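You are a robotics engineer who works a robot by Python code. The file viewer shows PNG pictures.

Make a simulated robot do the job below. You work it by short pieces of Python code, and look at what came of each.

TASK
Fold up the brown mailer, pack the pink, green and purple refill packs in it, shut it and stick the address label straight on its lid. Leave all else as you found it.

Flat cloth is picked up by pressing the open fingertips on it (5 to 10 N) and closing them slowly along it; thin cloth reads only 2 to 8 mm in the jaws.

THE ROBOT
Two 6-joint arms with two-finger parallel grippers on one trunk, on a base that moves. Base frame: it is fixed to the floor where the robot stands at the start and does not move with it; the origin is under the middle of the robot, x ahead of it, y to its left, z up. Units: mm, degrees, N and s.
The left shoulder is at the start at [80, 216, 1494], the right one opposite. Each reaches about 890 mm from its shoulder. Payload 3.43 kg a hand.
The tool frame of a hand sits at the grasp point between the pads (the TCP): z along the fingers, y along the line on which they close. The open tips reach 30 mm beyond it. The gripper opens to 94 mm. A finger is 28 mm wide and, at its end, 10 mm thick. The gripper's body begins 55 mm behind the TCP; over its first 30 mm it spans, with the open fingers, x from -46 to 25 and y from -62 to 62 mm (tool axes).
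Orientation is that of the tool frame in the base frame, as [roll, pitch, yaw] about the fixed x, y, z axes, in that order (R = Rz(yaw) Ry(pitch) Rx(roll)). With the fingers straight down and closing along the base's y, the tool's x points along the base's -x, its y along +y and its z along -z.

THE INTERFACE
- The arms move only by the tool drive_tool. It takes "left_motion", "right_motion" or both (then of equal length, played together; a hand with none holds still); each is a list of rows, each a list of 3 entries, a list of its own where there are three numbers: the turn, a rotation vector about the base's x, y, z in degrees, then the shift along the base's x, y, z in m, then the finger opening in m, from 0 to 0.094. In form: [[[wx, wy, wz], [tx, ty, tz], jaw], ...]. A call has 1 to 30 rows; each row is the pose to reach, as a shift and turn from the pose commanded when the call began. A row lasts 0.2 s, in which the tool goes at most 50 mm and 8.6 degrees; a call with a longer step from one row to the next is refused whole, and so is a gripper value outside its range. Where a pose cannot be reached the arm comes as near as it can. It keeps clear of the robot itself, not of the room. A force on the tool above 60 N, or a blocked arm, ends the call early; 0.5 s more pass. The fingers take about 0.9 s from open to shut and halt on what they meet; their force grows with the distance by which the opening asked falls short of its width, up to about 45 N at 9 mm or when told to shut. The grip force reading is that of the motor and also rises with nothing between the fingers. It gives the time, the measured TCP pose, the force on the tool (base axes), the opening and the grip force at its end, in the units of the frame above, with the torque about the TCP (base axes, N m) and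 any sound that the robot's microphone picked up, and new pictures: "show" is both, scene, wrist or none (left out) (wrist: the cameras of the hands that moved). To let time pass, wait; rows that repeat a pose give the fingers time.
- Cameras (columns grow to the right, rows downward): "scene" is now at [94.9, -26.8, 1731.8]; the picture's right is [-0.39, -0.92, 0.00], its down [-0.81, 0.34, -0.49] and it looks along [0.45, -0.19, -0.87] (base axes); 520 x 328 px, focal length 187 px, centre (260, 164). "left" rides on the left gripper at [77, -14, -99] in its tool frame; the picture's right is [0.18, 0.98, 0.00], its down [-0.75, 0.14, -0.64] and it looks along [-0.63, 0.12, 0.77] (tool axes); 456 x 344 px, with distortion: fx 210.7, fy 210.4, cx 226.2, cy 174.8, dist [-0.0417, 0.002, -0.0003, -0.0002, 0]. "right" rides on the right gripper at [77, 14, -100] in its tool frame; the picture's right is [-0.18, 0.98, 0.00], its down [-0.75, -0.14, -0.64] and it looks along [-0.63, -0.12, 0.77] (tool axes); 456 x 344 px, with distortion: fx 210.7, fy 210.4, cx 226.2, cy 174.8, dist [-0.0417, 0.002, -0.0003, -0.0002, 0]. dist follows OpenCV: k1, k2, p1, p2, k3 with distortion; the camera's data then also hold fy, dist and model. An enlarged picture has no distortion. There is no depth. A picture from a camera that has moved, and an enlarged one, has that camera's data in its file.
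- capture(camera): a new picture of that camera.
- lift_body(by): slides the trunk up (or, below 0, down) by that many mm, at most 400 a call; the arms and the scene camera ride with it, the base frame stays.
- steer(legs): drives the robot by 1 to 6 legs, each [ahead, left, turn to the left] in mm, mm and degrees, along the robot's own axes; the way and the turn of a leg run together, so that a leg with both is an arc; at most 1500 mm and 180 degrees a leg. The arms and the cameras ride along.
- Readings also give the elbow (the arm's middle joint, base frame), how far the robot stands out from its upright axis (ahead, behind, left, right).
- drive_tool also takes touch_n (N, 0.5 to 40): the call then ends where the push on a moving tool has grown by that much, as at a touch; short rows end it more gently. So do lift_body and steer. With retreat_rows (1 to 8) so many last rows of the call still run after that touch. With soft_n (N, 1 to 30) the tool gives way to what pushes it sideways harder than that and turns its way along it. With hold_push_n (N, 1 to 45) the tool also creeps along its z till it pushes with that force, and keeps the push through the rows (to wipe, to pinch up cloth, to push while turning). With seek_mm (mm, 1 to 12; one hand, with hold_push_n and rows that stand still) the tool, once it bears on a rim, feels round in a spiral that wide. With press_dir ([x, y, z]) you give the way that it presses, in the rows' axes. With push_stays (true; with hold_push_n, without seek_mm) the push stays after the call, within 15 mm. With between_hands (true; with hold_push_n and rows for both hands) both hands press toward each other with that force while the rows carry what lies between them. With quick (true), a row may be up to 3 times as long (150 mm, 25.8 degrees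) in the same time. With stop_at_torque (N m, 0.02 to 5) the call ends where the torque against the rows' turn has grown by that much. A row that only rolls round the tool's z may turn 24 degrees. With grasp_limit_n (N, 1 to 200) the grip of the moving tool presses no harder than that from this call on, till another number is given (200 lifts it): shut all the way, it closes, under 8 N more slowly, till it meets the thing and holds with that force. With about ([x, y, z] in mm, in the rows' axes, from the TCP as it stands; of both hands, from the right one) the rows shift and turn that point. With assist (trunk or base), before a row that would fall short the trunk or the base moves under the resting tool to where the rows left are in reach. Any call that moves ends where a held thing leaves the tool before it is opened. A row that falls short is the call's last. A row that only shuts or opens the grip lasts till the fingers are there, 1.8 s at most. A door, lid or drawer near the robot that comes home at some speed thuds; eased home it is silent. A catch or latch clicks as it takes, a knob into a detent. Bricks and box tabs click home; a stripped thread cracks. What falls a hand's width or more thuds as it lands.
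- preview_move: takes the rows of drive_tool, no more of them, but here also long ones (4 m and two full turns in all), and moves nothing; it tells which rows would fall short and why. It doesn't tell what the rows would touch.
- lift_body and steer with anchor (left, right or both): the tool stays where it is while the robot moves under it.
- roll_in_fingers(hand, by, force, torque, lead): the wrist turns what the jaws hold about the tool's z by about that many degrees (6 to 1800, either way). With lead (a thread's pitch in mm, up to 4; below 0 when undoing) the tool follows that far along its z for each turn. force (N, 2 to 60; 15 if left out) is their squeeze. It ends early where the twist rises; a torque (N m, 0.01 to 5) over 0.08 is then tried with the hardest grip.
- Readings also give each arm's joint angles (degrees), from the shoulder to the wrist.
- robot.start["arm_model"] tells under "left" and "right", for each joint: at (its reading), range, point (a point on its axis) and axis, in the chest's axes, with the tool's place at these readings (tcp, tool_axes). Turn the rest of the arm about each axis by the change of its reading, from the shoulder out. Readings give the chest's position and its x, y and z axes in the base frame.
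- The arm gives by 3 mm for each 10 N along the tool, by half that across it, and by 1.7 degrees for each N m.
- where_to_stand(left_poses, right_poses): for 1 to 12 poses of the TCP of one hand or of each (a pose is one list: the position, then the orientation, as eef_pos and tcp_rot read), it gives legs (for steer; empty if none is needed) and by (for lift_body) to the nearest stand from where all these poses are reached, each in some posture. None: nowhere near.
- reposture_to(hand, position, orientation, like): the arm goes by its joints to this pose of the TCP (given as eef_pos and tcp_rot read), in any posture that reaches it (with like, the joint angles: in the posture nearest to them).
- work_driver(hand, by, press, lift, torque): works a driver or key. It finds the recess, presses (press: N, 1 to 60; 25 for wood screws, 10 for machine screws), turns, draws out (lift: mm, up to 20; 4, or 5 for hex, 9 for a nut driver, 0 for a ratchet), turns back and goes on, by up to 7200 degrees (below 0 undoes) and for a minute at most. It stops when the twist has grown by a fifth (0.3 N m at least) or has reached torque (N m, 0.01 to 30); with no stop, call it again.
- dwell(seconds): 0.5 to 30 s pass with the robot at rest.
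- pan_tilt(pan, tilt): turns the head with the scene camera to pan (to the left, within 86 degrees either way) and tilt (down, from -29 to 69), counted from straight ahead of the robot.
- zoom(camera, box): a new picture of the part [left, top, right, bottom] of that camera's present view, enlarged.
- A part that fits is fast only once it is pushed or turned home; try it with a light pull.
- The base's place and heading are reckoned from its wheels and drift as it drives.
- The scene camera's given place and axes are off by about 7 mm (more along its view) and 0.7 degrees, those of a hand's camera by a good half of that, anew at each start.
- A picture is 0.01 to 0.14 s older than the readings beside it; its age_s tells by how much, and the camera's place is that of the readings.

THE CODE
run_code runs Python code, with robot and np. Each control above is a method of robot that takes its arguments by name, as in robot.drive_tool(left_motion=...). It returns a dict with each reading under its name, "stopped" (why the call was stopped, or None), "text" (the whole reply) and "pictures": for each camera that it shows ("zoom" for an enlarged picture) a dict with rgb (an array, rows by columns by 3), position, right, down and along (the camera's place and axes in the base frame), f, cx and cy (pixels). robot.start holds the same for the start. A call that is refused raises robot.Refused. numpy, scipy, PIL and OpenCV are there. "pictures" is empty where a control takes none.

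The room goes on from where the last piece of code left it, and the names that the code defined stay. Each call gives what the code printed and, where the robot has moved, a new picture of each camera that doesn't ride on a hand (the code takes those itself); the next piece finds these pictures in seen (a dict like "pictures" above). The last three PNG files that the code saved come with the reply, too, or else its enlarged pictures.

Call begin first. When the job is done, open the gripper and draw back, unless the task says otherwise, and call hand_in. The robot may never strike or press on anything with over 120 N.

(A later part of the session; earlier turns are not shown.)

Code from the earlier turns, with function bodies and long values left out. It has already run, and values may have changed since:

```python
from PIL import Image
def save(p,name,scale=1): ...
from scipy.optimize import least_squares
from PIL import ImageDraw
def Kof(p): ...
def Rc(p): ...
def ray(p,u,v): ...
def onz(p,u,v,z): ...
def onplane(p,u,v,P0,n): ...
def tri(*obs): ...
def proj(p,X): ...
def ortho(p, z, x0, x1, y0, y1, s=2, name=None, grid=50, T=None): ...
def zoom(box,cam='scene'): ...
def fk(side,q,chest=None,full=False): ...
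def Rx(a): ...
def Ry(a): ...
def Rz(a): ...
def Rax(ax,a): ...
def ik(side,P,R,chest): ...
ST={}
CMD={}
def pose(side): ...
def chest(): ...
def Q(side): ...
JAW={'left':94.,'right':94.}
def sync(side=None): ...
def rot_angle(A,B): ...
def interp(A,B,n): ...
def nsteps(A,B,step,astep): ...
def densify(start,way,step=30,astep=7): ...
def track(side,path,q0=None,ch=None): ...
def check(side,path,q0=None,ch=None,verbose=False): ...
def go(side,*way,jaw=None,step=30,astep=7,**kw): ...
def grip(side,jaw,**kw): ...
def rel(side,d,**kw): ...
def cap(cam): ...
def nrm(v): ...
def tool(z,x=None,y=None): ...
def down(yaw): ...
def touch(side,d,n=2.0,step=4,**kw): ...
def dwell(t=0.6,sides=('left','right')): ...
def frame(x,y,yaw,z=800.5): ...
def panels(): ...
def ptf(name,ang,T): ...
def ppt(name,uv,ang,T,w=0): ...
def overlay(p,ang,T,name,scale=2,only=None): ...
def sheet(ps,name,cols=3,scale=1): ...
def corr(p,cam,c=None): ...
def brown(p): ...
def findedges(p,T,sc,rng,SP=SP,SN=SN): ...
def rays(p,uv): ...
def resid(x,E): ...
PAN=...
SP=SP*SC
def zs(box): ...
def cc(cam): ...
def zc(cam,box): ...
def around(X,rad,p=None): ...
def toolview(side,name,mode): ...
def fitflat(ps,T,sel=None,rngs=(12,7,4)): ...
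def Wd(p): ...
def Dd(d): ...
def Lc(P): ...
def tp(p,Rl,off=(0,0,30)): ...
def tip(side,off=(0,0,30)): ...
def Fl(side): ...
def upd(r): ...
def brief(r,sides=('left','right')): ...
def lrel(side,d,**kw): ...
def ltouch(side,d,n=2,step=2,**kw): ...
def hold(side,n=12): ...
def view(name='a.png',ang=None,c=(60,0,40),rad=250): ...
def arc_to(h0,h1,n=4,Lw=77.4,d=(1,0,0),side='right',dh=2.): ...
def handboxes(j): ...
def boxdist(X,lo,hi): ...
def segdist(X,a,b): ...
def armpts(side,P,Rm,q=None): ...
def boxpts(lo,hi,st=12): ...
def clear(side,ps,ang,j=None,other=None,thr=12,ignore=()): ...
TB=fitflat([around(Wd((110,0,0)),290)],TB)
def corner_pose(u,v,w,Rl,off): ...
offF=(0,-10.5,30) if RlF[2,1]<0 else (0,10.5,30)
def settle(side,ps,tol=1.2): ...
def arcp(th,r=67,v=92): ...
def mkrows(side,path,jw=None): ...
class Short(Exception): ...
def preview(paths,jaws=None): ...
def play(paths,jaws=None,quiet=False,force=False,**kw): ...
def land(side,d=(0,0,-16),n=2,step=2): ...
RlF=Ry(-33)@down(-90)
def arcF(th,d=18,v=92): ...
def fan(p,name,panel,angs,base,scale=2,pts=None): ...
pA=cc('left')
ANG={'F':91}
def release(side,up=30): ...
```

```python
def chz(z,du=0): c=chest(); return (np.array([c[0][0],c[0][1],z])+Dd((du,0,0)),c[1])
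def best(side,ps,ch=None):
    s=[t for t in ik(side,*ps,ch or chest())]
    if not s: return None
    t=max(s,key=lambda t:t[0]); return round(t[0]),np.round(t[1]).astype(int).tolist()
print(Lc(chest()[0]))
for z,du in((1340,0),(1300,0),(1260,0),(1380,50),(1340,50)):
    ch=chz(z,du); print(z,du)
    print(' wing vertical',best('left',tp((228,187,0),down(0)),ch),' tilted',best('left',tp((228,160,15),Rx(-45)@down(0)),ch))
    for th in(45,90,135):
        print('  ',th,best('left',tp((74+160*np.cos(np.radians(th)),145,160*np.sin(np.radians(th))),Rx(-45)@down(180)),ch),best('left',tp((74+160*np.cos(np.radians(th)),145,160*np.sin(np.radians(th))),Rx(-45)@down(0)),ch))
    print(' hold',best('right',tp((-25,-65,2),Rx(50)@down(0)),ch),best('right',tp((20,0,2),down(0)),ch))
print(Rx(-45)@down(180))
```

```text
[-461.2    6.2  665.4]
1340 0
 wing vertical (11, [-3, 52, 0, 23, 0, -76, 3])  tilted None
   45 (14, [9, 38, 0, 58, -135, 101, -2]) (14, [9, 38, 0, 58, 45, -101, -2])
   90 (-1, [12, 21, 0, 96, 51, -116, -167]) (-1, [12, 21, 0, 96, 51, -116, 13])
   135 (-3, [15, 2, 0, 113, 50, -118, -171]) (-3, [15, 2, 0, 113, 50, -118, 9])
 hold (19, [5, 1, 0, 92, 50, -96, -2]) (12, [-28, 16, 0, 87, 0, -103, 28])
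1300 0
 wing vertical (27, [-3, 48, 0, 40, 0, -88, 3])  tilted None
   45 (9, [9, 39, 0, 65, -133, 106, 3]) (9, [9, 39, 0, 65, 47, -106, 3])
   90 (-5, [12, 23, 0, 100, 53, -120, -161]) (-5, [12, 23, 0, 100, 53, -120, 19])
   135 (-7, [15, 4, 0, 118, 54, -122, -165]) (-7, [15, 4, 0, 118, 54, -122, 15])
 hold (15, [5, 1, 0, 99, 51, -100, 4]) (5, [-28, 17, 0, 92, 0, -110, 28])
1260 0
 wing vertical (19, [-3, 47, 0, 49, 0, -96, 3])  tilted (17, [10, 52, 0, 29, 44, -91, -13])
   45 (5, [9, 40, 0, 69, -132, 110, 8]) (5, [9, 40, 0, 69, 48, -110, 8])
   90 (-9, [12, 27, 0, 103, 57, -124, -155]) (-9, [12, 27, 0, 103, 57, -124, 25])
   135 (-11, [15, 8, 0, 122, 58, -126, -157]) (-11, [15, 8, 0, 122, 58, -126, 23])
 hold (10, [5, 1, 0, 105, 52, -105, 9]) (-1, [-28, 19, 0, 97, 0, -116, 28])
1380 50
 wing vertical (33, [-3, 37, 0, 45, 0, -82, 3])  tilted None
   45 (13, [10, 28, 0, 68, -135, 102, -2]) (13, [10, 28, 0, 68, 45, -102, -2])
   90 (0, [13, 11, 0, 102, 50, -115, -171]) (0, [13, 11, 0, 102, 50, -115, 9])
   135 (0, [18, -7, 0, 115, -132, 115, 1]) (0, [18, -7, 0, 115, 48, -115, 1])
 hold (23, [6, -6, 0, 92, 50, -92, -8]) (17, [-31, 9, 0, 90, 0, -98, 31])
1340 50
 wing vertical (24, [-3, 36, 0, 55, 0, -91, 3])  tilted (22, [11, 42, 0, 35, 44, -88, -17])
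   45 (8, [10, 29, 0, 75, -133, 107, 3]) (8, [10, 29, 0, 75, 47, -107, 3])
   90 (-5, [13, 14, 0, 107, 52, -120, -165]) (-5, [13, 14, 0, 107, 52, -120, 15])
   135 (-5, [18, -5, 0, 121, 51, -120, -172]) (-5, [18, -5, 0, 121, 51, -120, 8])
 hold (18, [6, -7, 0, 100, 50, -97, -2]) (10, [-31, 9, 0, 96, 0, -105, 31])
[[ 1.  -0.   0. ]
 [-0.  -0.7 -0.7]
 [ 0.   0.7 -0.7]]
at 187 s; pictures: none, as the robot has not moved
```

```python
_chest=chest
def simchest(z=None,du=0,dv=0):
    global chest
    if z is None: chest=_chest; return
    c=_chest(); cs=(np.array([c[0][0],c[0][1],z])+Dd((du,dv,0)),c[1]); chest=lambda:cs
simchest(1370,70,60)
def wingpose(th,v=143,r=158,tilt=None):
    tilt=np.interp(th,[0,30,70],[45,45,58]) if tilt is None else tilt
    Rl=Rx(-tilt)@down(0); c,s=np.cos(np.radians(th)),np.sin(np.radians(th))
    off=(np.interp(th,[0,15],[0,14]),-10.5,30)
    return tp((74+r*c+s,v,1+r*s-c),Rl,off)
for hu,hv,tl in[(-25,-65,50),(-35,-75,55),(-30,-90,50)]:
    hp=tp((hu,hv,2),Rx(tl)@down(0),(0,-10.5,30)); print('hold',hu,hv,tl,best('right',hp))
    for B in(0,100,115,125): print('  ',B,clear('right',hp,{'F':91,'B':B,'lid':20 if B else 0},0,thr=15))
for B,lid in[(5,2),(20,10),(40,15),(60,15),(80,15),(100,20),(115,20),(125,20)]:
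    an={'F':91,'B':B,'lid':lid,'wL':0}; X=Lc(ppt('wL',[(232,143)],an,TB)[0]); th=np.degrees(np.arctan2(X[2]-1,X[0]-74)); an['wL']=35 if B<30 else 12
    ps=wingpose(th); print(B,round(th),best('left',ps),clear('left',ps,an,0,('right',hp,0),thr=8))
print(best('left',tp((232,187,0),down(0))))
simchest()
```

```text
hold -25 -65 50 (13, [17, -8, 0, 97, 49, -102, -12])
   0 {'f+/base': 9.4, 'f-/base': 2.0}
   100 {'f+/base': 9.4, 'f-/base': 2.0, 'wrist/wR': 11.6, 'arm/wR': 25.1}
   115 {'f+/base': 9.4, 'f-/base': 2.0, 'body/lid': -0.4, 'block/lid': 12.8, 'body/wR': -9.9, 'block/wR': -4.4, 'wrist/wR': -16.7, 'arm/wR': 12.0}
   125 {'f+/base': 9.4, 'f-/base': 2.0, 'block/B': 14.1, 'body/lid': -8.7, 'block/lid': 10.2, 'block/eBR': 9.0, 'F+/wR': 13.1, 'body/wR': -24.4, 'block/wR': -10.2, 'stalk/wR': -2.3, 'wrist/wR': -13.0, 'arm/wR': 16.1}
hold -35 -75 55 (10, [21, -8, 0, 94, 52, -105, -16])
   0 {'f+/base': 9.8, 'f-/base': 2.3, 'F-/base': 14.5, 'body/F': 14.5, 'body/eFR': 10.6}
   100 {'f+/base': 9.8, 'f-/base': 2.3, 'F-/base': 14.5, 'body/F': 14.5, 'body/eFR': 10.6}
   115 {'f+/base': 9.8, 'f-/base': 2.3, 'F-/base': 14.5, 'body/F': 14.5, 'body/eFR': 10.6, 'body/wR': -3.8, 'block/wR': 5.6, 'wrist/wR': -1.7}
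   125 {'f+/base': 9.8, 'f-/base': 2.3, 'F-/base': 14.5, 'body/F': 14.5, 'body/lid': 5.7, 'body/eFR': 10.6, 'body/wR': -18.2, 'block/wR': -4.4, 'wrist/wR': -3.5, 'arm/wR': 28.3}
hold -30 -90 50 (9, [21, -8, 0, 96, 48, -106, -15])
   0 {'f+/base': 9.2, 'f-/base': 1.3}
   100 {'f+/base': 9.2, 'f-/base': 1.3}
   115 {'f+/base': 9.2, 'f-/base': 1.3, 'body/wR': -9.1, 'block/wR': 4.3, 'wrist/wR': -0.2}
   125 {'f+/base': 9.2, 'f-/base': 1.3, 'body/lid': 12.2, 'block/eBR': 15.0, 'body/wR': -22.2, 'block/wR': -4.4, 'stalk/wR': 14.2, 'wrist/wR': -0.2}
5 6 (19, [4, 40, 0, 31, 46, -79, -16]) {}
20 25 (25, [4, 33, 0, 53, 45, -90, -6]) {}
40 48 (16, [6, 25, 0, 71, 51, -99, 2]) {'f-/wL': 4.6, 'F+/wL': 7.6, 'F-/wL': -0.6}
60 68 (12, [9, 18, 0, 84, 59, -103, 6]) {}
80 88 (8, [10, 9, 0, 97, 61, -107, 10]) {}
100 110 (7, [11, 0, 0, 107, 61, -108, 9]) {'f+/wL': 3.7, 'f-/wL': 6.4}
115 125 (7, [13, -6, 0, 110, 60, -108, 6]) {'f+/wL': 2.1, 'f-/wL': 4.9}
125 135 (8, [14, -10, 0, 110, 60, -107, 2]) {'f+/wL': 0.5, 'f-/wL': 4.6}
(29, [-9, 34, 0, 52, 0, -86, 10])
at 187 s; pictures: none, as the robot has not moved
```

```python
go('right',tp((25,-55,110),Ry(-15)@down(0)),tp((60,-200,130),Ry(-25)@down(10)),jaw=0,quiet=True)
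go('left',tp((60,240,130),Ry(-25)@down(-10)),quiet=True)
r=upd(robot.steer(legs=[[70,60,0]],anchor='both')); brief(r); sync()
r=upd(robot.lift_body(by=-95,anchor='both')); brief(r); sync(); print(ST['robot x, y, heading'],Lc(chest()[0]))
r=upd(robot.pan_tilt(pan=-4,tilt=58))
```

```text
left tip [ 59.4 238.4 129.1] F [ 0.1 -0.   0.5] T [-0.02, 0.03, 0.02] w 0.0 g 31.1
  right tip [  59.  -198.6  128.1] F [-0.7 -0.5  0.8] T [-0.0, 0.02, -0.02] w 0.1 g 34.9
  left tip [ 59.6 239.9 129. ] F [-0.7  0.4  0.3] T [0.01, 0.01, -0.02] w 0.0 g 31.3
  right tip [  60.2 -197.6  129.7] F [ 1.  -0.4  1.1] T [-0.03, -0.01, -0.03] w 0.1 g 34.7
[252.4, -51.9, 16.6] [-391.5   66.2  573.8]
at 196 s; pictures: scene
```

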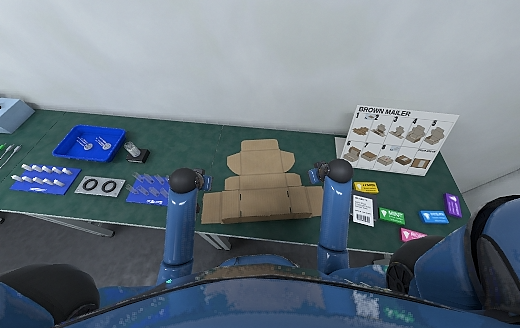

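```python
selB=SP[:,0]>-75
Z=around(Wd((130,0,0)),270); T1=fitflat([Z],TB,selB); fitflat([cc('left')],T1,selB); fitflat([cc('right')],T1,selB); TB=fitflat([Z,cc('left'),cc('right')],T1,selB)
overlay(Z,ANG,TB,'a.png')
hp=tp((25,20,10),down(0))
play({'right':densify(CMD['right'],[tp((30,-60,90),Ry(-12)@down(0)),tp((25,20,40),down(0)),hp]),'left':densify(CMD['left'],[tp((238,195,60),down(0)),tp((238,190,10),down(0))])},{'right':80})
land('right'); hold('right',20)
land('left',(0,0,-14),step=1)
overlay(cc('left'),ANG,TB,'b.png')
```

```text
fit [648.81, -2.13, 16.66] [137] 0.53
fit [647.52, -0.74, 16.52] [69] 0.33
fit [649.31, -3.24, 16.99] [57] 0.3
fit [648.9, -2.13, 16.74] [137, 72, 63] 0.63
  right tip [22.8 19.5  8.2] F [-0.2 -0.2  0.2] T [0.02, 0.01, -0.02] w 80.3 g 0.0
  left tip [235.7 189.9  10.4] F [0.3 0.1 0.7] T [0.02, 0.02, -0.03] w 0.0 g 31.7
  right tip [25.6 20.6  2.3] F [-0.3  0.5  1.1] T [-0.0, -0.01, -0.01] w 80.3 g 0.0
  STOPPED: stopped in row 5 (right hand): the force on the tool changed by as much as was asked; the commanded pose now l
  right tip [25.6 20.6  2.1] F [-1.5 -5.1 16.9] T [-0.11, 0.14, 0.03] w 80.3 g 0.0
  left tip [235.5 190.7  -0.5] F [0.6 0.1 0.6] T [0.05, 0.02, 0.0] w 0.0 g 30.6
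  STOPPED: stopped in row 14 (left hand): the force on the tool changed by as much as was asked; the commanded pose now l
at 205 s; pictures: scene, a.png, b.png
```

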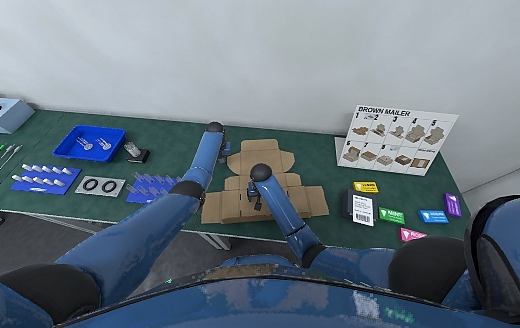

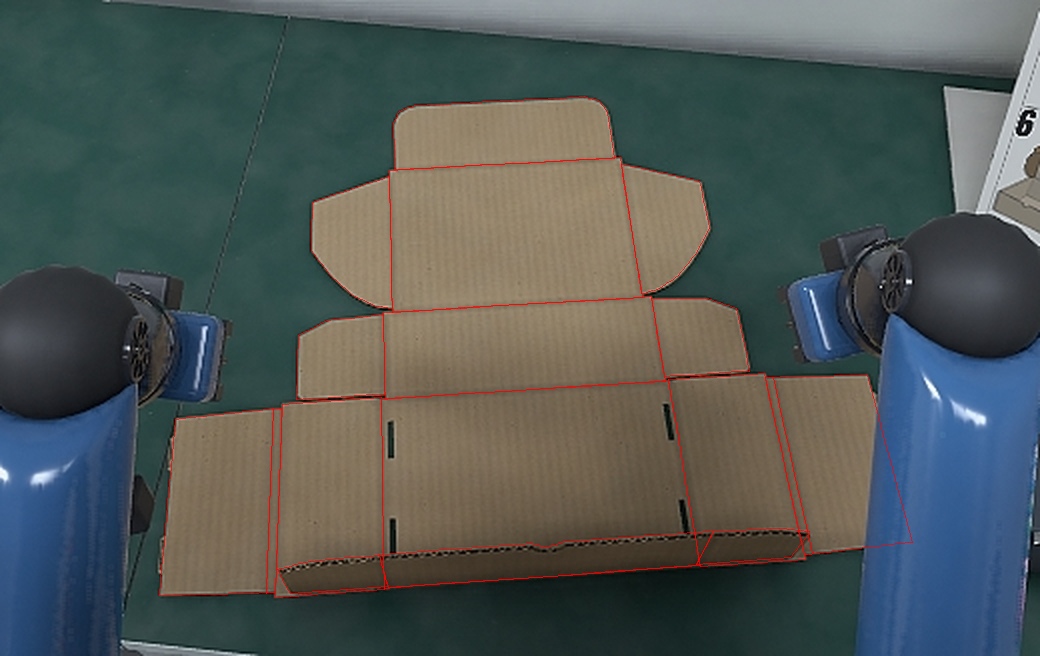

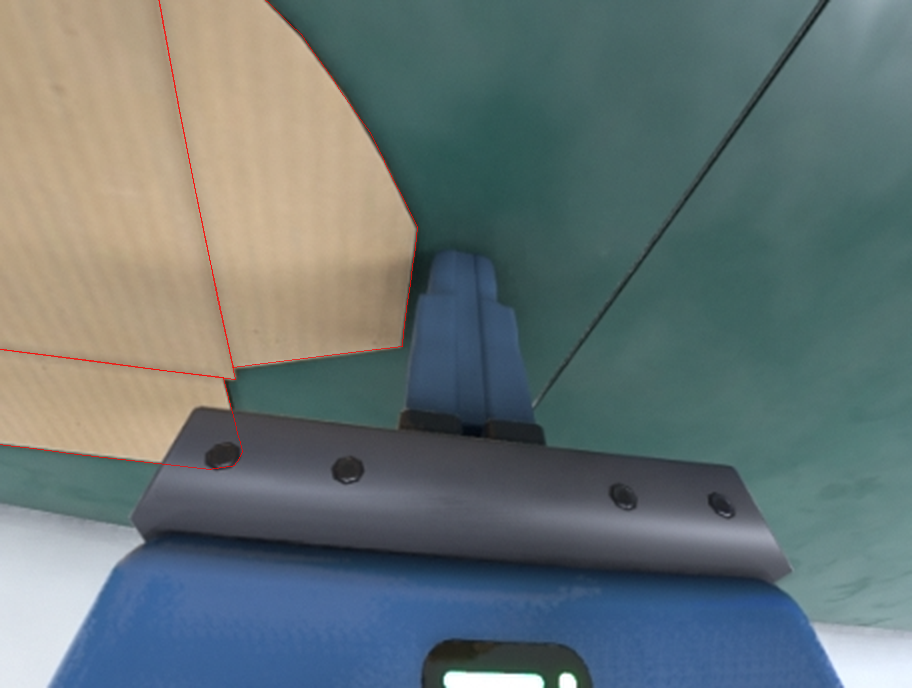

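```python
def scoop(side,d,Rl0,off,n=3.5,H=20,tmax=45,gap=12,inward=3):
    d=np.array(d,float); ax=np.cross(d,[0,0,1])
    lrel(side,(0,0,0.4),quiet=True)
    ltouch(side,d*gap,n=2.5,step=0.8)
    play({side:[CMD[side]]*6},hold_push_n=n,press_dir=Dd(d).tolist()); dwell(0.5,[side])
    c0=tip(side,off); path=[]
    for h in np.arange(1,H+.1,1.):
        t=min(tmax,np.degrees(np.arcsin(np.clip((h-2.5)/21,0,1))))
        path.append(tp(c0+[0,0,h]+d*inward*(h/H)**2,Rax(ax,t+1e-6)@Rl0,off))
    play({side:path},hold_push_n=n,press_dir=Dd(d).tolist()); dwell(0.6)
    print('corner',c0,'->',tip(side,off))
print(Rax(np.cross([0,-1,0],[0,0,1]),45)@down(0))
offW=(0,-10.5,30)
scoop('left',(0,-1,0),down(0),offW)
overlay(cc('left'),ANG,TB,'b.png'); view(c=(180,80,0),rad=170)
```

```text
[[-1.   0.   0. ]
 [ 0.   0.7 -0.7]
 [ 0.  -0.7 -0.7]]
  left tip [235.9 190.   -0.3] F [-0.   1.6  1. ] T [0.02, 0.02, -0.01] w 0.0 g 31.5
  STOPPED: stopped in row 2 (left hand): the force on the tool changed by as much as was asked; the commanded pose now li
  left tip [235.9 187.3   0. ] F [-0.1  0.8  0.8] T [0.03, -0.01, -0.01] w 0.0 g 31.2
  left tip [236.  186.9   0. ] F [0.1 0.9 0.8] T [0.04, 0.01, -0.01] w 0.0 g 31.5
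  left tip [236.8 157.6  11.2] F [-0.1  0.   0.9] T [0.03, 0.0, 0.03] w 0.0 g 31.6
  left tip [236.6 157.3  11.3] F [-0.   0.  -0.3] T [-0.01, 0.0, 0.03] w 0.0 g 31.3
  right tip [25.6 20.7  2.1] F [-1.1 -5.9 19.2] T [-0.07, 0.11, 0.02] w 80.3 g 0.0
corner [236.  176.4  -0. ] -> [236.6 149.9  18.7]
at 214 s; pictures: scene, b.png, a.png
```

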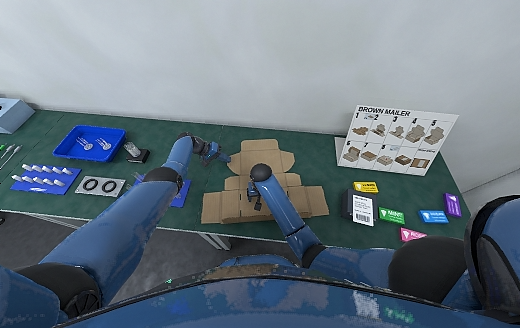

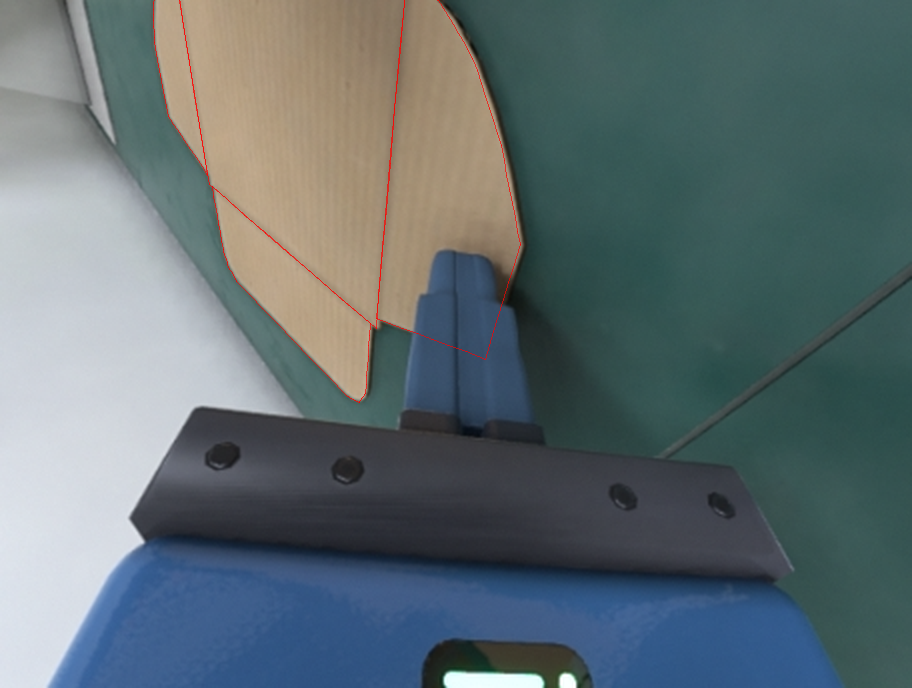

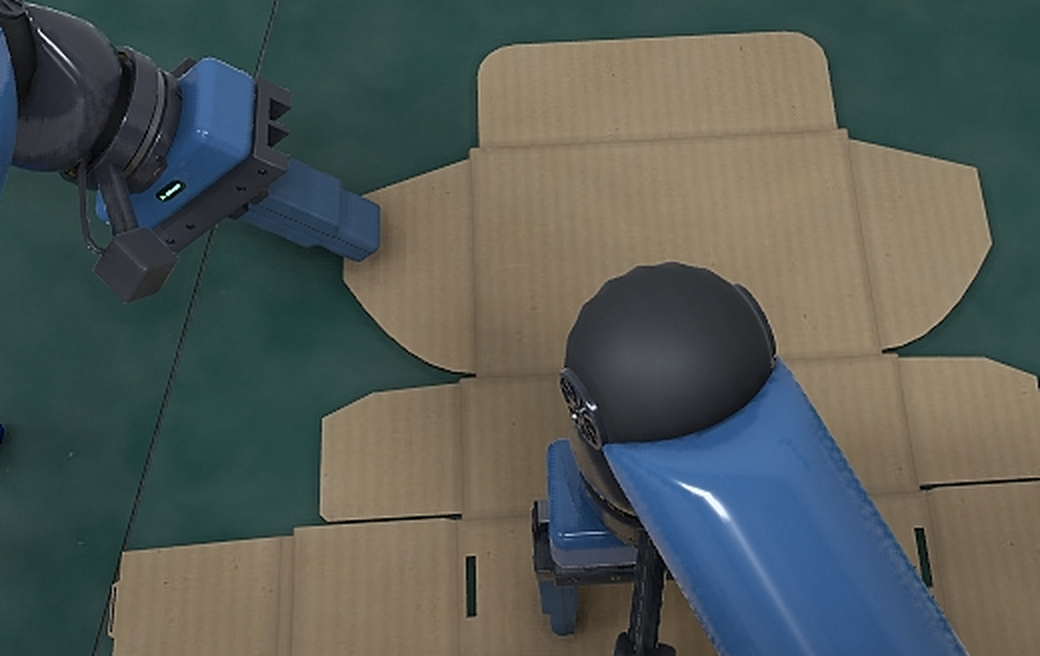

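```python
def scoop(side,d,Rl0,off,edge,n=4,H=20,tmax=45,inward=2,pre=6):
    d=np.array(d,float); ax=np.cross(d,[0,0,1]); edge=np.array([*edge,0.])
    go(side,tp(edge-d*4+[0,0,9],Rl0,off),step=15,quiet=True); settle(side,tp(edge-d*4+[0,0,7],Rl0,off))
    land(side,(0,0,-12),step=1); z0=tip(side,off)[2]
    lrel(side,(0,0,0.5),quiet=True)
    for k in range(8):
        play({side:[CMD[side]]*4},hold_push_n=n,press_dir=Dd(d).tolist(),quiet=True); upd(robot.dwell(seconds=.5))
        c=tip(side,off); f=-Fl(side)@d; print('   push',c,Fl(side))
        if f>n*.6 and (c-edge)@d>-2.5: break
        if (c-edge)@d>6: raise Short('passed the edge')
    else: raise Short('no edge')
    c0=tip(side,off); path=[]
    for h in np.arange(1,H+.1,1.):
        t=min(tmax,np.degrees(np.arcsin(np.clip((h-pre)/21*1.15,0,1))))
        path.append(tp(c0+[0,0,h]+d*inward*(h/H)**2,Rax(ax,t+1e-6)@Rl0,off))
    # relative to the present command, which holds the preload
    P0,R0=CMD[side]; B0=tp(c0,Rl0,off)
    path=[(P-B0[0]+P0,Rm@B0[1].T@R0) for P,Rm in path]
    play({side:path},hold_push_n=n,press_dir=Dd(d).tolist()); dwell(0.6)
    print('corner',c0,'->',tip(side,off))
go('left',tp((238,185,30),Rx(-45)@down(0),offW),tp((238,178,20),down(0),offW),quiet=True)
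scoop('left',(0,-1,0),down(0),offW,(238,172.6),H=20,pre=5)
overlay(cc('left'),ANG,TB,'b.png'); view(c=(180,80,0),rad=170)
```

```text
left tip [238.  188.   -1.1] F [-0.2  0.8  0. ] T [0.02, -0.02, 0.0] w 0.0 g 31.3
  STOPPED: stopped in row 10 (left hand): the force on the tool changed by as much as was asked; the commanded pose now l
   push [238.1 171.    0.5] [ 0.3 -0.3  0.1]
   push [238.7 173.2   0.4] [-0.4  3.6  0.1]
  left tip [238.  174.5  12.8] F [1.2 5.8 0.9] T [0.13, -0.02, 0.03] w 0.0 g 31.3
  left tip [238.  174.7  12.8] F [ 1.5  5.1 -0.1] T [0.08, -0.01, 0.05] w 0.0 g 31.8
  right tip [25.1 19.4  2.7] F [-3.  -3.5 19. ] T [-0.03, 0.14, -0.05] w 79.6 g 0.0
corner [238.7 173.2   0.4] -> [238.  167.2  20.2]
at 228 s; pictures: scene, b.png, a.png
```

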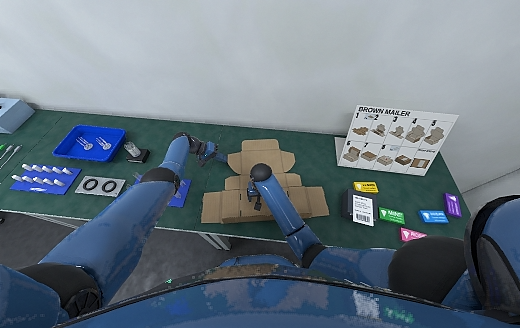

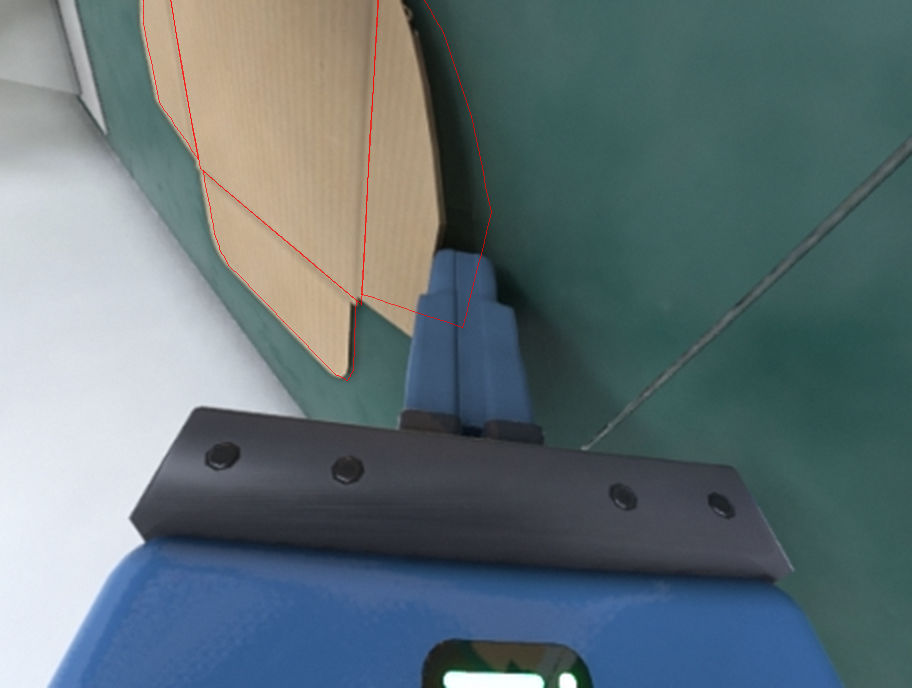

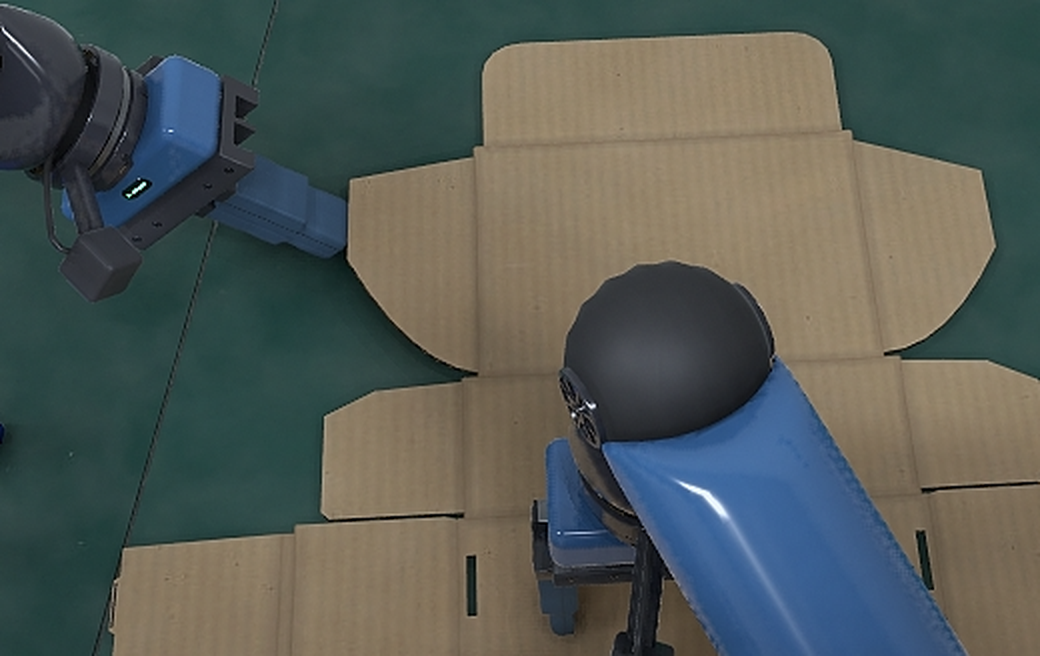

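```python
go('left',tp((238,162,22),Rx(-54)@down(0),offW),step=3,astep=3,quiet=True); dwell(0.6,['left'])
go('left',tp((238,154,22),Rx(-58)@down(0),offW),step=3,astep=3,quiet=True); dwell(0.6,['left'])
assert np.linalg.norm(Fl('left'))<9
go('left',tp((238,146,22.5),Rx(-58)@down(0),offW),step=3,astep=3,quiet=True); dwell(0.6,['left'])
assert np.linalg.norm(Fl('left'))<9
def wingpose(th,v=146,r=152,tilt=58):
    Rl=Rx(-tilt)@down(0); c,s=np.cos(np.radians(th)),np.sin(np.radians(th))
    return tp((74+r*c+s,v,1+r*s-c),Rl,(14,-10.5,30))
play({'left':densify(CMD['left'],[wingpose(t) for t in (10,15,20)],step=6)},quiet=True); dwell(0.6)
overlay(cc('left'),{'F':91,'B':15,'lid':8,'wL':20},TB,'b.png'); view(c=(140,50,0),rad=220)
```

```text
[820.6 252.9 833.9] -99 [  6.5  42.6   0.   25.7  45.5 -78.6 -19.7]
[820.8 252.1 833.2] -99 [  6.5  42.6   0.   25.7  45.5 -78.6 -19.7]
[821.1 251.4 832.4] -99 [  6.5  42.6   0.   25.7  45.5 -78.6 -19.7]
[821.4 250.7 831.6] -99 [  6.5  42.6   0.   25.7  45.5 -78.6 -19.7]
Traceback (most recent call last):
  File "code39", line 2, in <module>
    go('left',tp((238,162,22),Rx(-54)@down(0),offW),step=3,astep=3,quiet=True); dwell(0.6,['left'])
    ~~^^^^^^^^^^^^^^^^^^^^^^^^^^^^^^^^^^^^^^^^^^^^^^^^^^^^^^^^^^^^^^^^^^^^^^^^
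  File "code8", line 66, in go
    return play({side:densify(CMD[side],way,step,astep)},{side:jaw} if jaw is not None else None,**kw)
  File "code28", line 15, in play
    check(s,p,verbose=True); raise Short(f'{s}: margin {m:.1f} jump {j:.1f}')
                             ^^^^^^^^^^^^^^^^^^^^^^^^^^^^^^^^^^^^^^^^^^^^^^^^
Short: left: margin -99.0 jump 0.0
at 228 s; pictures: none, as the robot has not moved
```

```python
def RW(t,yaw=10): return Rz(yaw)@Rx(-t)@down(0)
go('left',tp((237,164,21),RW(48,7),offW),tp((236,161,22),RW(54),offW),step=3,astep=3,quiet=True); dwell(0.6,['left'])
go('left',tp((236,154,22),RW(58),offW),step=3,astep=3,quiet=True); dwell(0.6,['left'])
assert np.linalg.norm(Fl('left'))<9
go('left',tp((236,146,22.5),RW(58),offW),step=3,astep=3,quiet=True); dwell(0.6,['left'])
assert np.linalg.norm(Fl('left'))<9
def wingpose(th,v=144,r=150,tilt=58):
    Rl=RW(tilt,np.interp(th,[10,30],[10,0])); c,s=np.cos(np.radians(th)),np.sin(np.radians(th))
    return tp((74+r*c+s,v,1+r*s-c),Rl,(14,-10.5,30))
play({'left':densify(CMD['left'],[wingpose(t) for t in (10,15,20)],step=6)},quiet=True); dwell(0.6)
overlay(cc('left'),{'F':91,'B':15,'lid':8,'wL':20},TB,'b.png'); view(c=(140,50,0),rad=220)
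```

```text
left tip [235.  165.4  12.4] F [ 0.2  2.8 -0.9] T [0.02, 0.02, -0.02] w 0.0 g 31.3
  left tip [235.2 157.1  13.6] F [-1.1  1.8 -0.9] T [-0.01, -0.03, -0.03] w 0.0 g 30.9
  left tip [233.4 149.5  13.2] F [ 0.6  1.8 -0.6] T [-0.01, 0.01, -0.02] w 0.0 g 31.0
  left tip [227.5 149.8  40.4] F [ 0.  -0.  -1.4] T [0.05, -0.01, -0.03] w 0.0 g 32.0
  right tip [25.1 19.4  2.7] F [-2.8 -2.8 19. ] T [-0.05, 0.12, -0.04] w 79.8 g 0.1
at 235 s; pictures: scene, b.png, a.png
```

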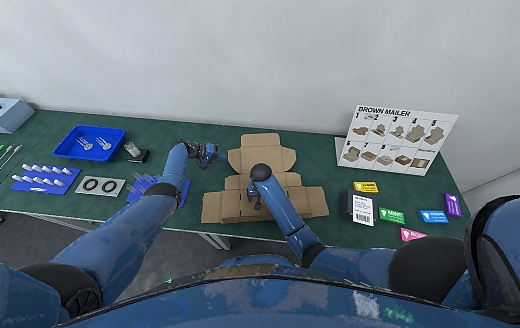

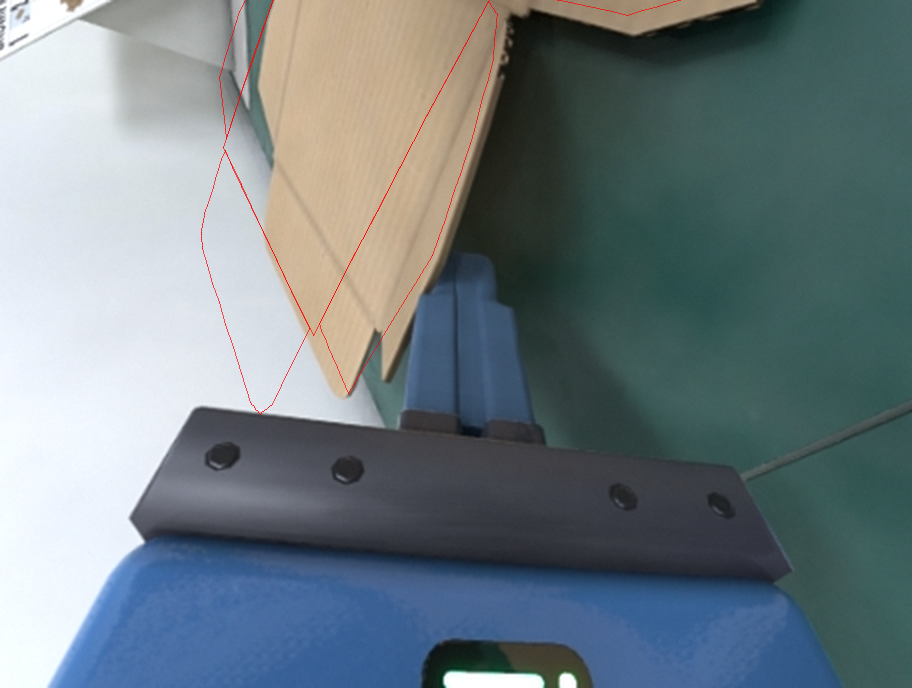

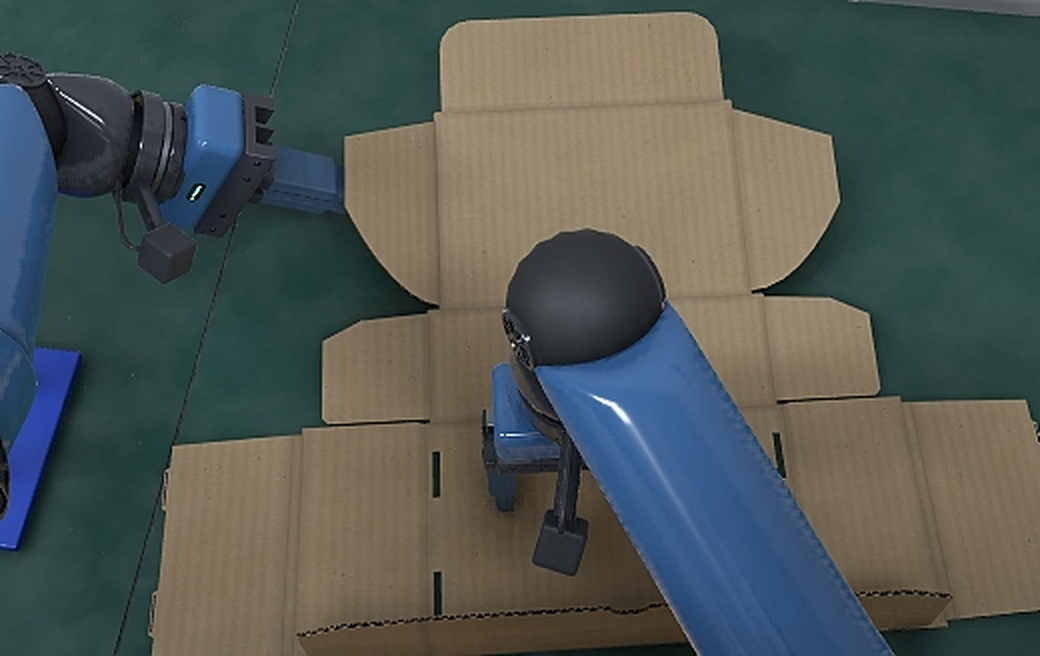

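```python
for a,b in[(20,35),(35,55),(55,72)]:
    play({'left':densify(CMD['left'],[wingpose(t) for t in np.linspace(a,b,5)],step=10)},quiet=True); print(b,end=''); dwell(0.6,['left'])
    assert np.linalg.norm(Fl('left'))<8
pL=cc('left'); pS=around(Wd((100,30,70)),230)
an={'F':91,'B':62,'lid':12,'wL':20}
overlay(pL,an,TB,'b.png'); overlay(pS,an,TB,'a.png')
```

```text
35  left tip [210.5 146.4  77.4] F [ 0.1  0.2 -2.4] T [0.08, -0.05, -0.01] w 0.0 g 31.1
55  left tip [174.8 147.3 112.8] F [ 1.4  0.7 -1.5] T [0.06, 0.01, 0.03] w 0.0 g 31.2
72  left tip [135.  147.3 133.2] F [1.9 0.4 0.7] T [-0.01, 0.01, 0.0] w 0.0 g 30.8
at 243 s; pictures: scene, b.png, a.png
```

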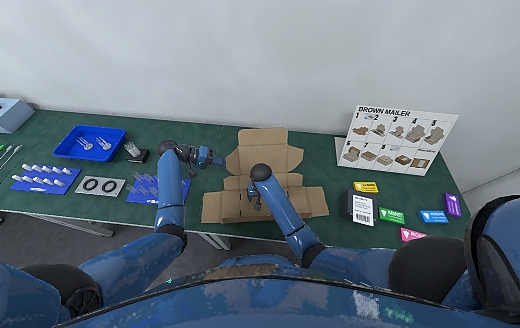

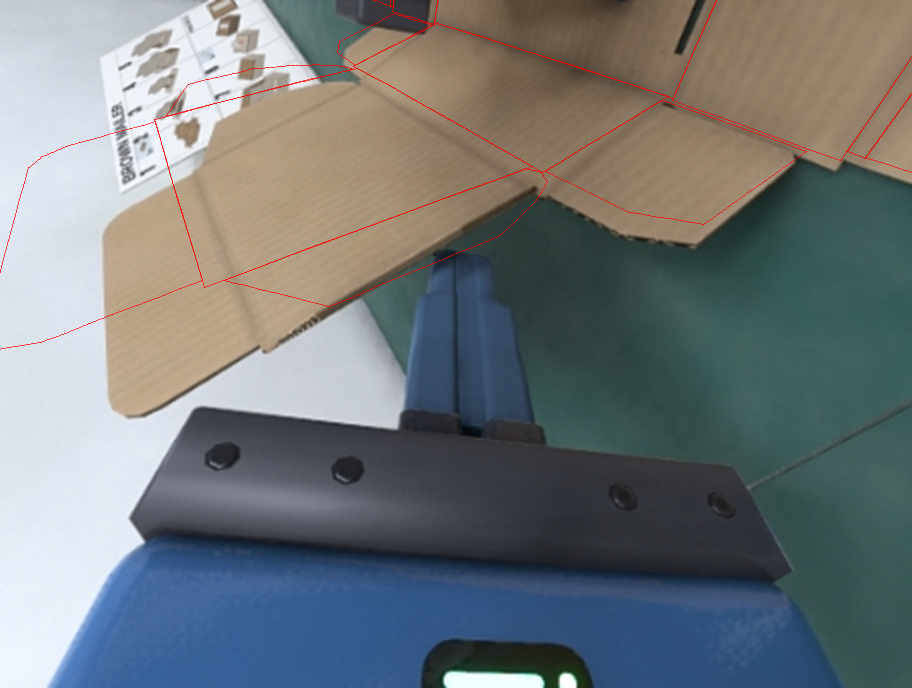

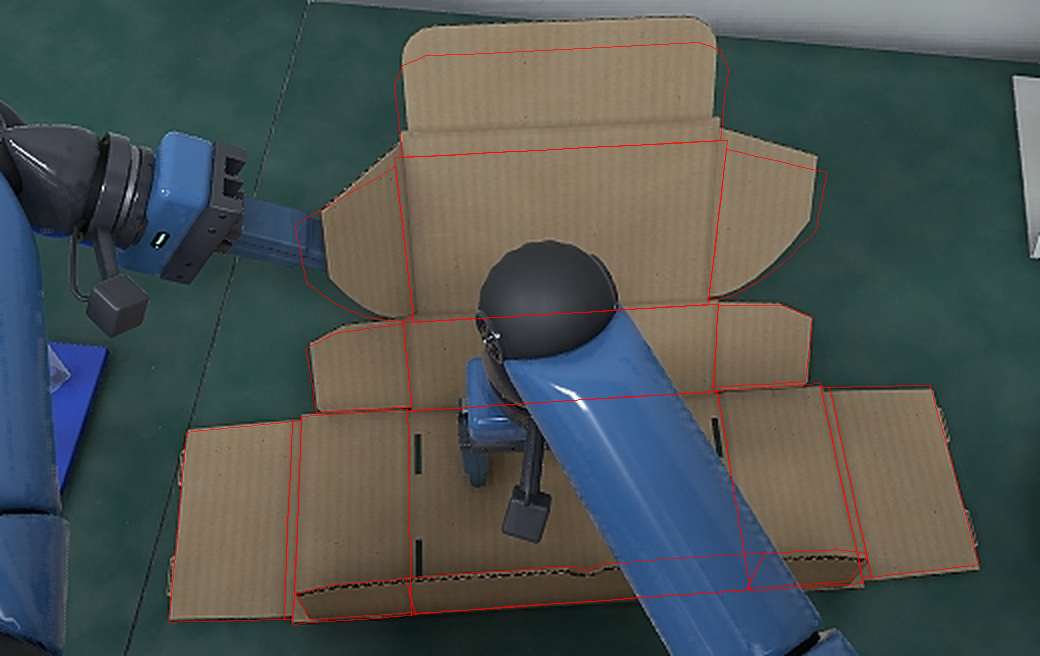

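```python
def fitang(obs,free,an,pose_free=False,sc=2):
    an=dict(an); T0=TB
    def mk(x):
        a=dict(an); a.update(zip(free,x[:len(free)]))
        T=T0 if not pose_free else T0@frame(x[-3],x[-2],x[-1],0)
        return a,T
    def res(x):
        a,T=mk(x); return np.concatenate([(proj(p,ppt(n,[q],a,T))[0]+.5)*sc-.5-np.array(uv) for p,uv,n,q in obs])
    s=least_squares(res,[an.get(f,0) for f in free]+([0,0,0] if pose_free else [])); a,T=mk(s.x)
    print({k:round(float(v),1) for k,v in a.items()},'d',s.x[len(free):],'res',np.round(np.hypot(*s.fun.reshape(-1,2).T)).astype(int).tolist()); return a,T
a,_=fitang([(pL,(265,350),'lid',(296.8,104.5)),(pL,(541,196),'B',(151.4,111.9)),(pL,(695,246),'eBL',(135,181.4)),(pS,(401,132),'lid',(296.8,104.5)),(pS,(720,119),'lid',(296.8,-104.5)),(pS,(321,212),'wL',(266,172.6)),(pS,(328,276),'wL',(216,172.6)),(pS,(818,156),'wR',(266,-172.6))],['B','lid','wL'],an)
play({'left':densify(CMD['left'],[wingpose(t) for t in np.linspace(72,42,7)],step=10)},quiet=True); dwell(0.6,['left'])
play({'left':densify(CMD['left'],[wingpose(32,v=135),wingpose(22,v=128)],step=6)},quiet=True); dwell(0.6,['left'])
pL=cc('left'); pS=around(Wd((100,30,70)),230)
an={'F':91,'B':22,'lid':0,'wL':5}
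overlay(pL,an,TB,'b.png'); overlay(pS,an,TB,'a.png')
```

```text
{'F': 91.0, 'B': 51.9, 'lid': 12.9, 'wL': 43.1} d [] res [4, 6, 4, 5, 6, 2, 3, 7]
  left tip [198.9 147.3  92. ] F [-0.   0.9 -1.2] T [0.1, 0.01, -0.06] w 0.0 g 31.2
  left tip [226.5 131.   46.7] F [-0.1 -0.3  0.2] T [0.03, -0.01, 0.01] w 0.0 g 31.1
at 249 s; pictures: scene, b.png, a.png
```

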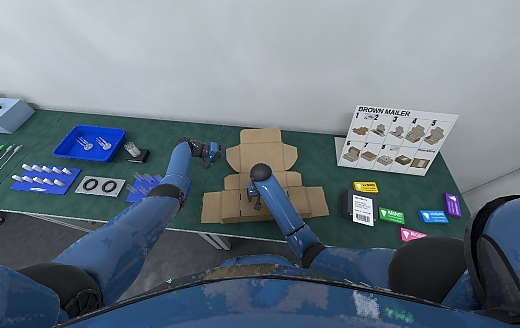

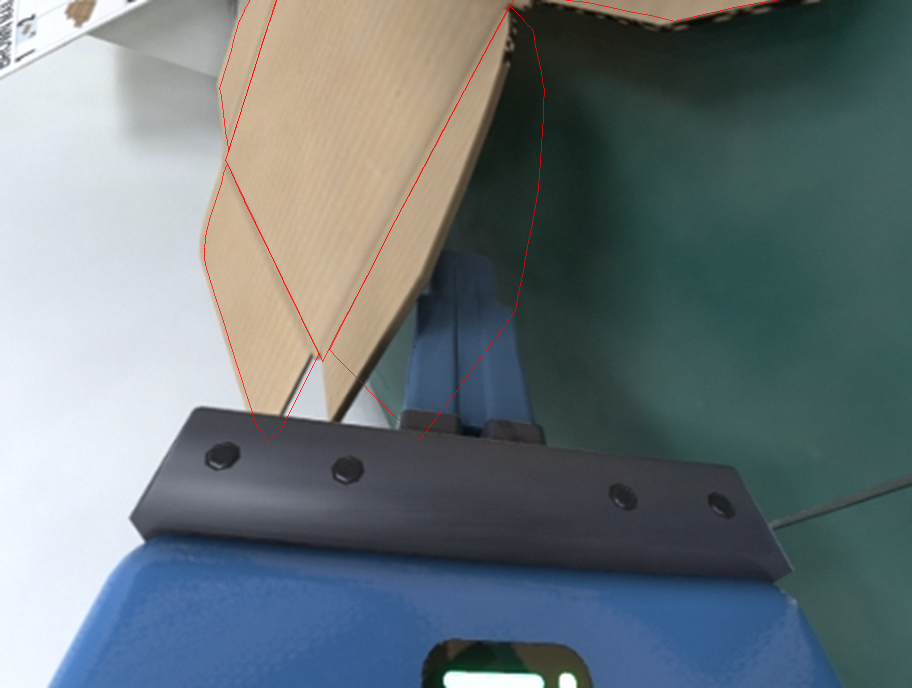

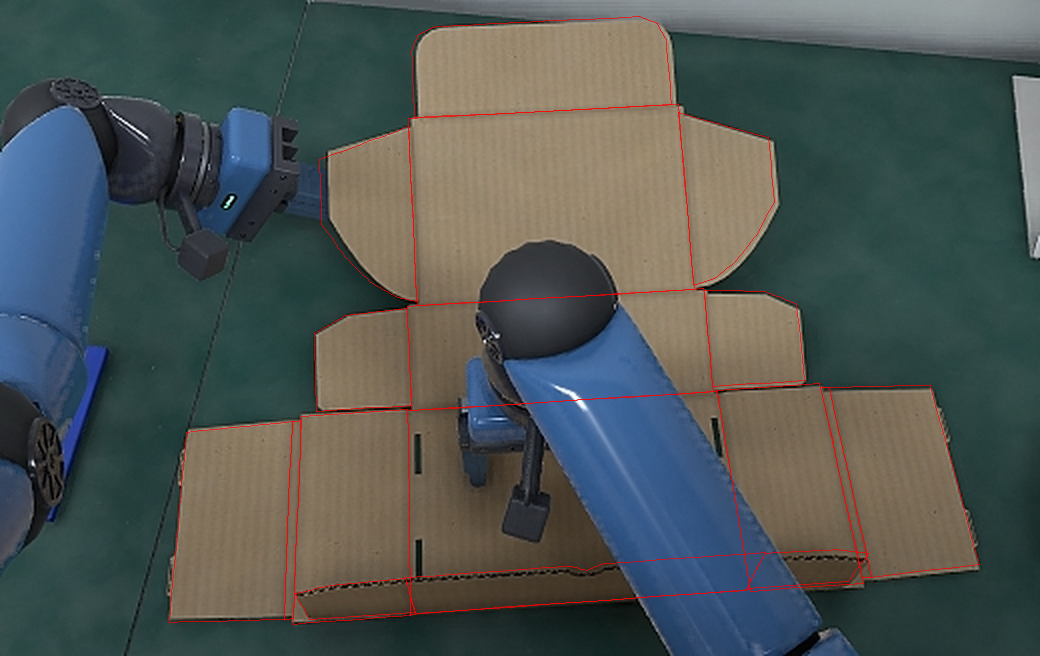

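```python
def lidpose(th,v=None,r=140,tilt=62):
    v=np.interp(th,[20,55],[99,86]) if v is None else v
    Rl=RW(tilt,np.interp(th,[10,30],[6,0])); c,s=np.cos(np.radians(th)),np.sin(np.radians(th))
    return tp((74+r*c+s,v,1+r*s-c),Rl,(14,-10.5,30))
for B,lid in[(21,1),(35,10),(50,13),(72,13),(100,15),(125,15)]:
    an={'F':91,'B':B,'lid':lid,'wL':30}; X=Lc(ppt('lid',[(214,95)],an,TB)[0]); th=np.degrees(np.arctan2(X[2]-1,X[0]-74))
    ps=lidpose(th); print(B,round(th),best('left',ps),clear('left',ps,an,0,thr=8))
play({'left':densify(CMD['left'],[lidpose(17,v=125),lidpose(17,v=99)],step=8)},quiet=True); dwell(0.6,['left'])
for a,b in[(17,35),(35,58),(58,80)]:
    play({'left':densify(CMD['left'],[lidpose(t) for t in np.linspace(a,b,5)],step=10)},quiet=True); print(b,end=''); dwell(0.6,['left'])
    assert np.linalg.norm(Fl('left'))<8
pL=cc('left'); pS=around(Wd((100,30,90)),230)
an={'F':91,'B':73,'lid':15,'wL':30}
overlay(pL,an,TB,'b.png'); overlay(pS,an,TB,'a.png')
```

```text
21 21 (21, [4, 35, 0, 34, 63, -81, -19]) {'f+/lid': 8.0, 'f-/lid': -1.1, 'f+/wL': 8.0, 'f-/wL': -1.2, 'F+/wL': 8.0, 'F-/wL': -2.8, 'body/wL': 3.7}
35 39 (26, [3, 28, 0, 54, 62, -89, -8]) {'f+/lid': 4.4, 'f-/lid': -2.1, 'f+/wL': 4.4, 'f-/wL': -2.2, 'F+/wL': 6.6, 'F-/wL': -2.5, 'body/wL': -8.1}
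50 56 (23, [2, 21, 0, 70, 62, -92, 0]) {'f+/lid': 2.0, 'f-/lid': -2.1, 'F-/lid': 5.9, 'f+/wL': 2.0, 'f-/wL': -2.3, 'F+/wL': 4.4, 'F-/wL': -1.0, 'body/wL': -8.4}
72 78 (19, [3, 12, 0, 86, 63, -96, 7]) {'f+/lid': 1.4, 'f-/lid': 0.4, 'F-/lid': 6.0, 'f+/wL': 1.5, 'f-/wL': 0.4, 'F+/wL': 6.0, 'F-/wL': 1.7, 'body/wL': 7.0}
100 107 (17, [3, 1, 0, 100, 63, -98, 8]) {'f+/lid': -3.3, 'f-/lid': -0.5, 'f+/wL': -3.3, 'f-/wL': 0.4, 'F+/wL': 7.2}
125 132 (19, [4, -7, 0, 104, 62, -96, 4]) {'f+/lid': -5.0, 'f-/lid': -2.0, 'f+/wL': -4.8, 'f-/wL': -0.2, 'F+/wL': 5.5}
  left tip [220.6 103.8  31.9] F [0.1 0.6 0.3] T [-0.04, 0.01, 0.01] w 0.0 g 31.2
35  left tip [203.7  98.4  70.4] F [ 0.1  6.7 -2.7] T [-0.07, -0.18, 0.06] w 0.0 g 31.0
58  left tip [165.8  93.5 109.2] F [ 3.5 13.  -4.9] T [-0.35, -0.42, 0.22] w 0.0 g 31.3
Traceback (most recent call last):
  File "code43", line 12, in <module>
    assert np.linalg.norm(Fl('left'))<8
           ^^^^^^^^^^^^^^^^^^^^^^^^^^^^
AssertionError
at 257 s; pictures: scene
```

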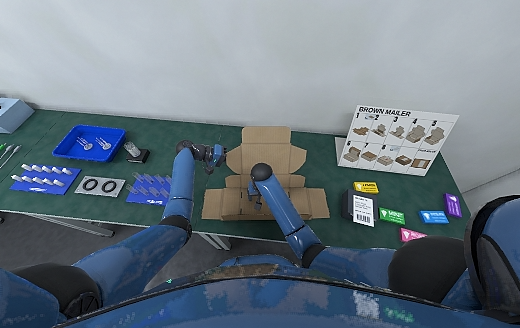

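```python
pL0=cc('left')
go('left',lidpose(58,v=101),step=4); dwell(0.6)
pL=cc('left'); pS=around(Wd((80,10,60)),260)
an={'F':91,'B':50,'lid':13,'wL':30}
save(pL0,'c.png',2); overlay(pL,an,TB,'b.png'); overlay(pS,an,TB,'a.png')
```

```text
left tip [163.9 103.1 109.1] F [ 2.2 -0.8  0.1] T [0.01, -0.01, 0.06] w 0.0 g 31.8
  left tip [163.7 103.1 109. ] F [ 1.9 -0.4  0. ] T [-0.01, 0.02, 0.08] w 0.0 g 31.6
  right tip [28.4 19.9  2.4] F [ 6.6 -5.4 20.6] T [-0.13, 0.07, -0.27] w 80.2 g 0.1
at 259 s; pictures: scene, c.png, b.png, a.png
```

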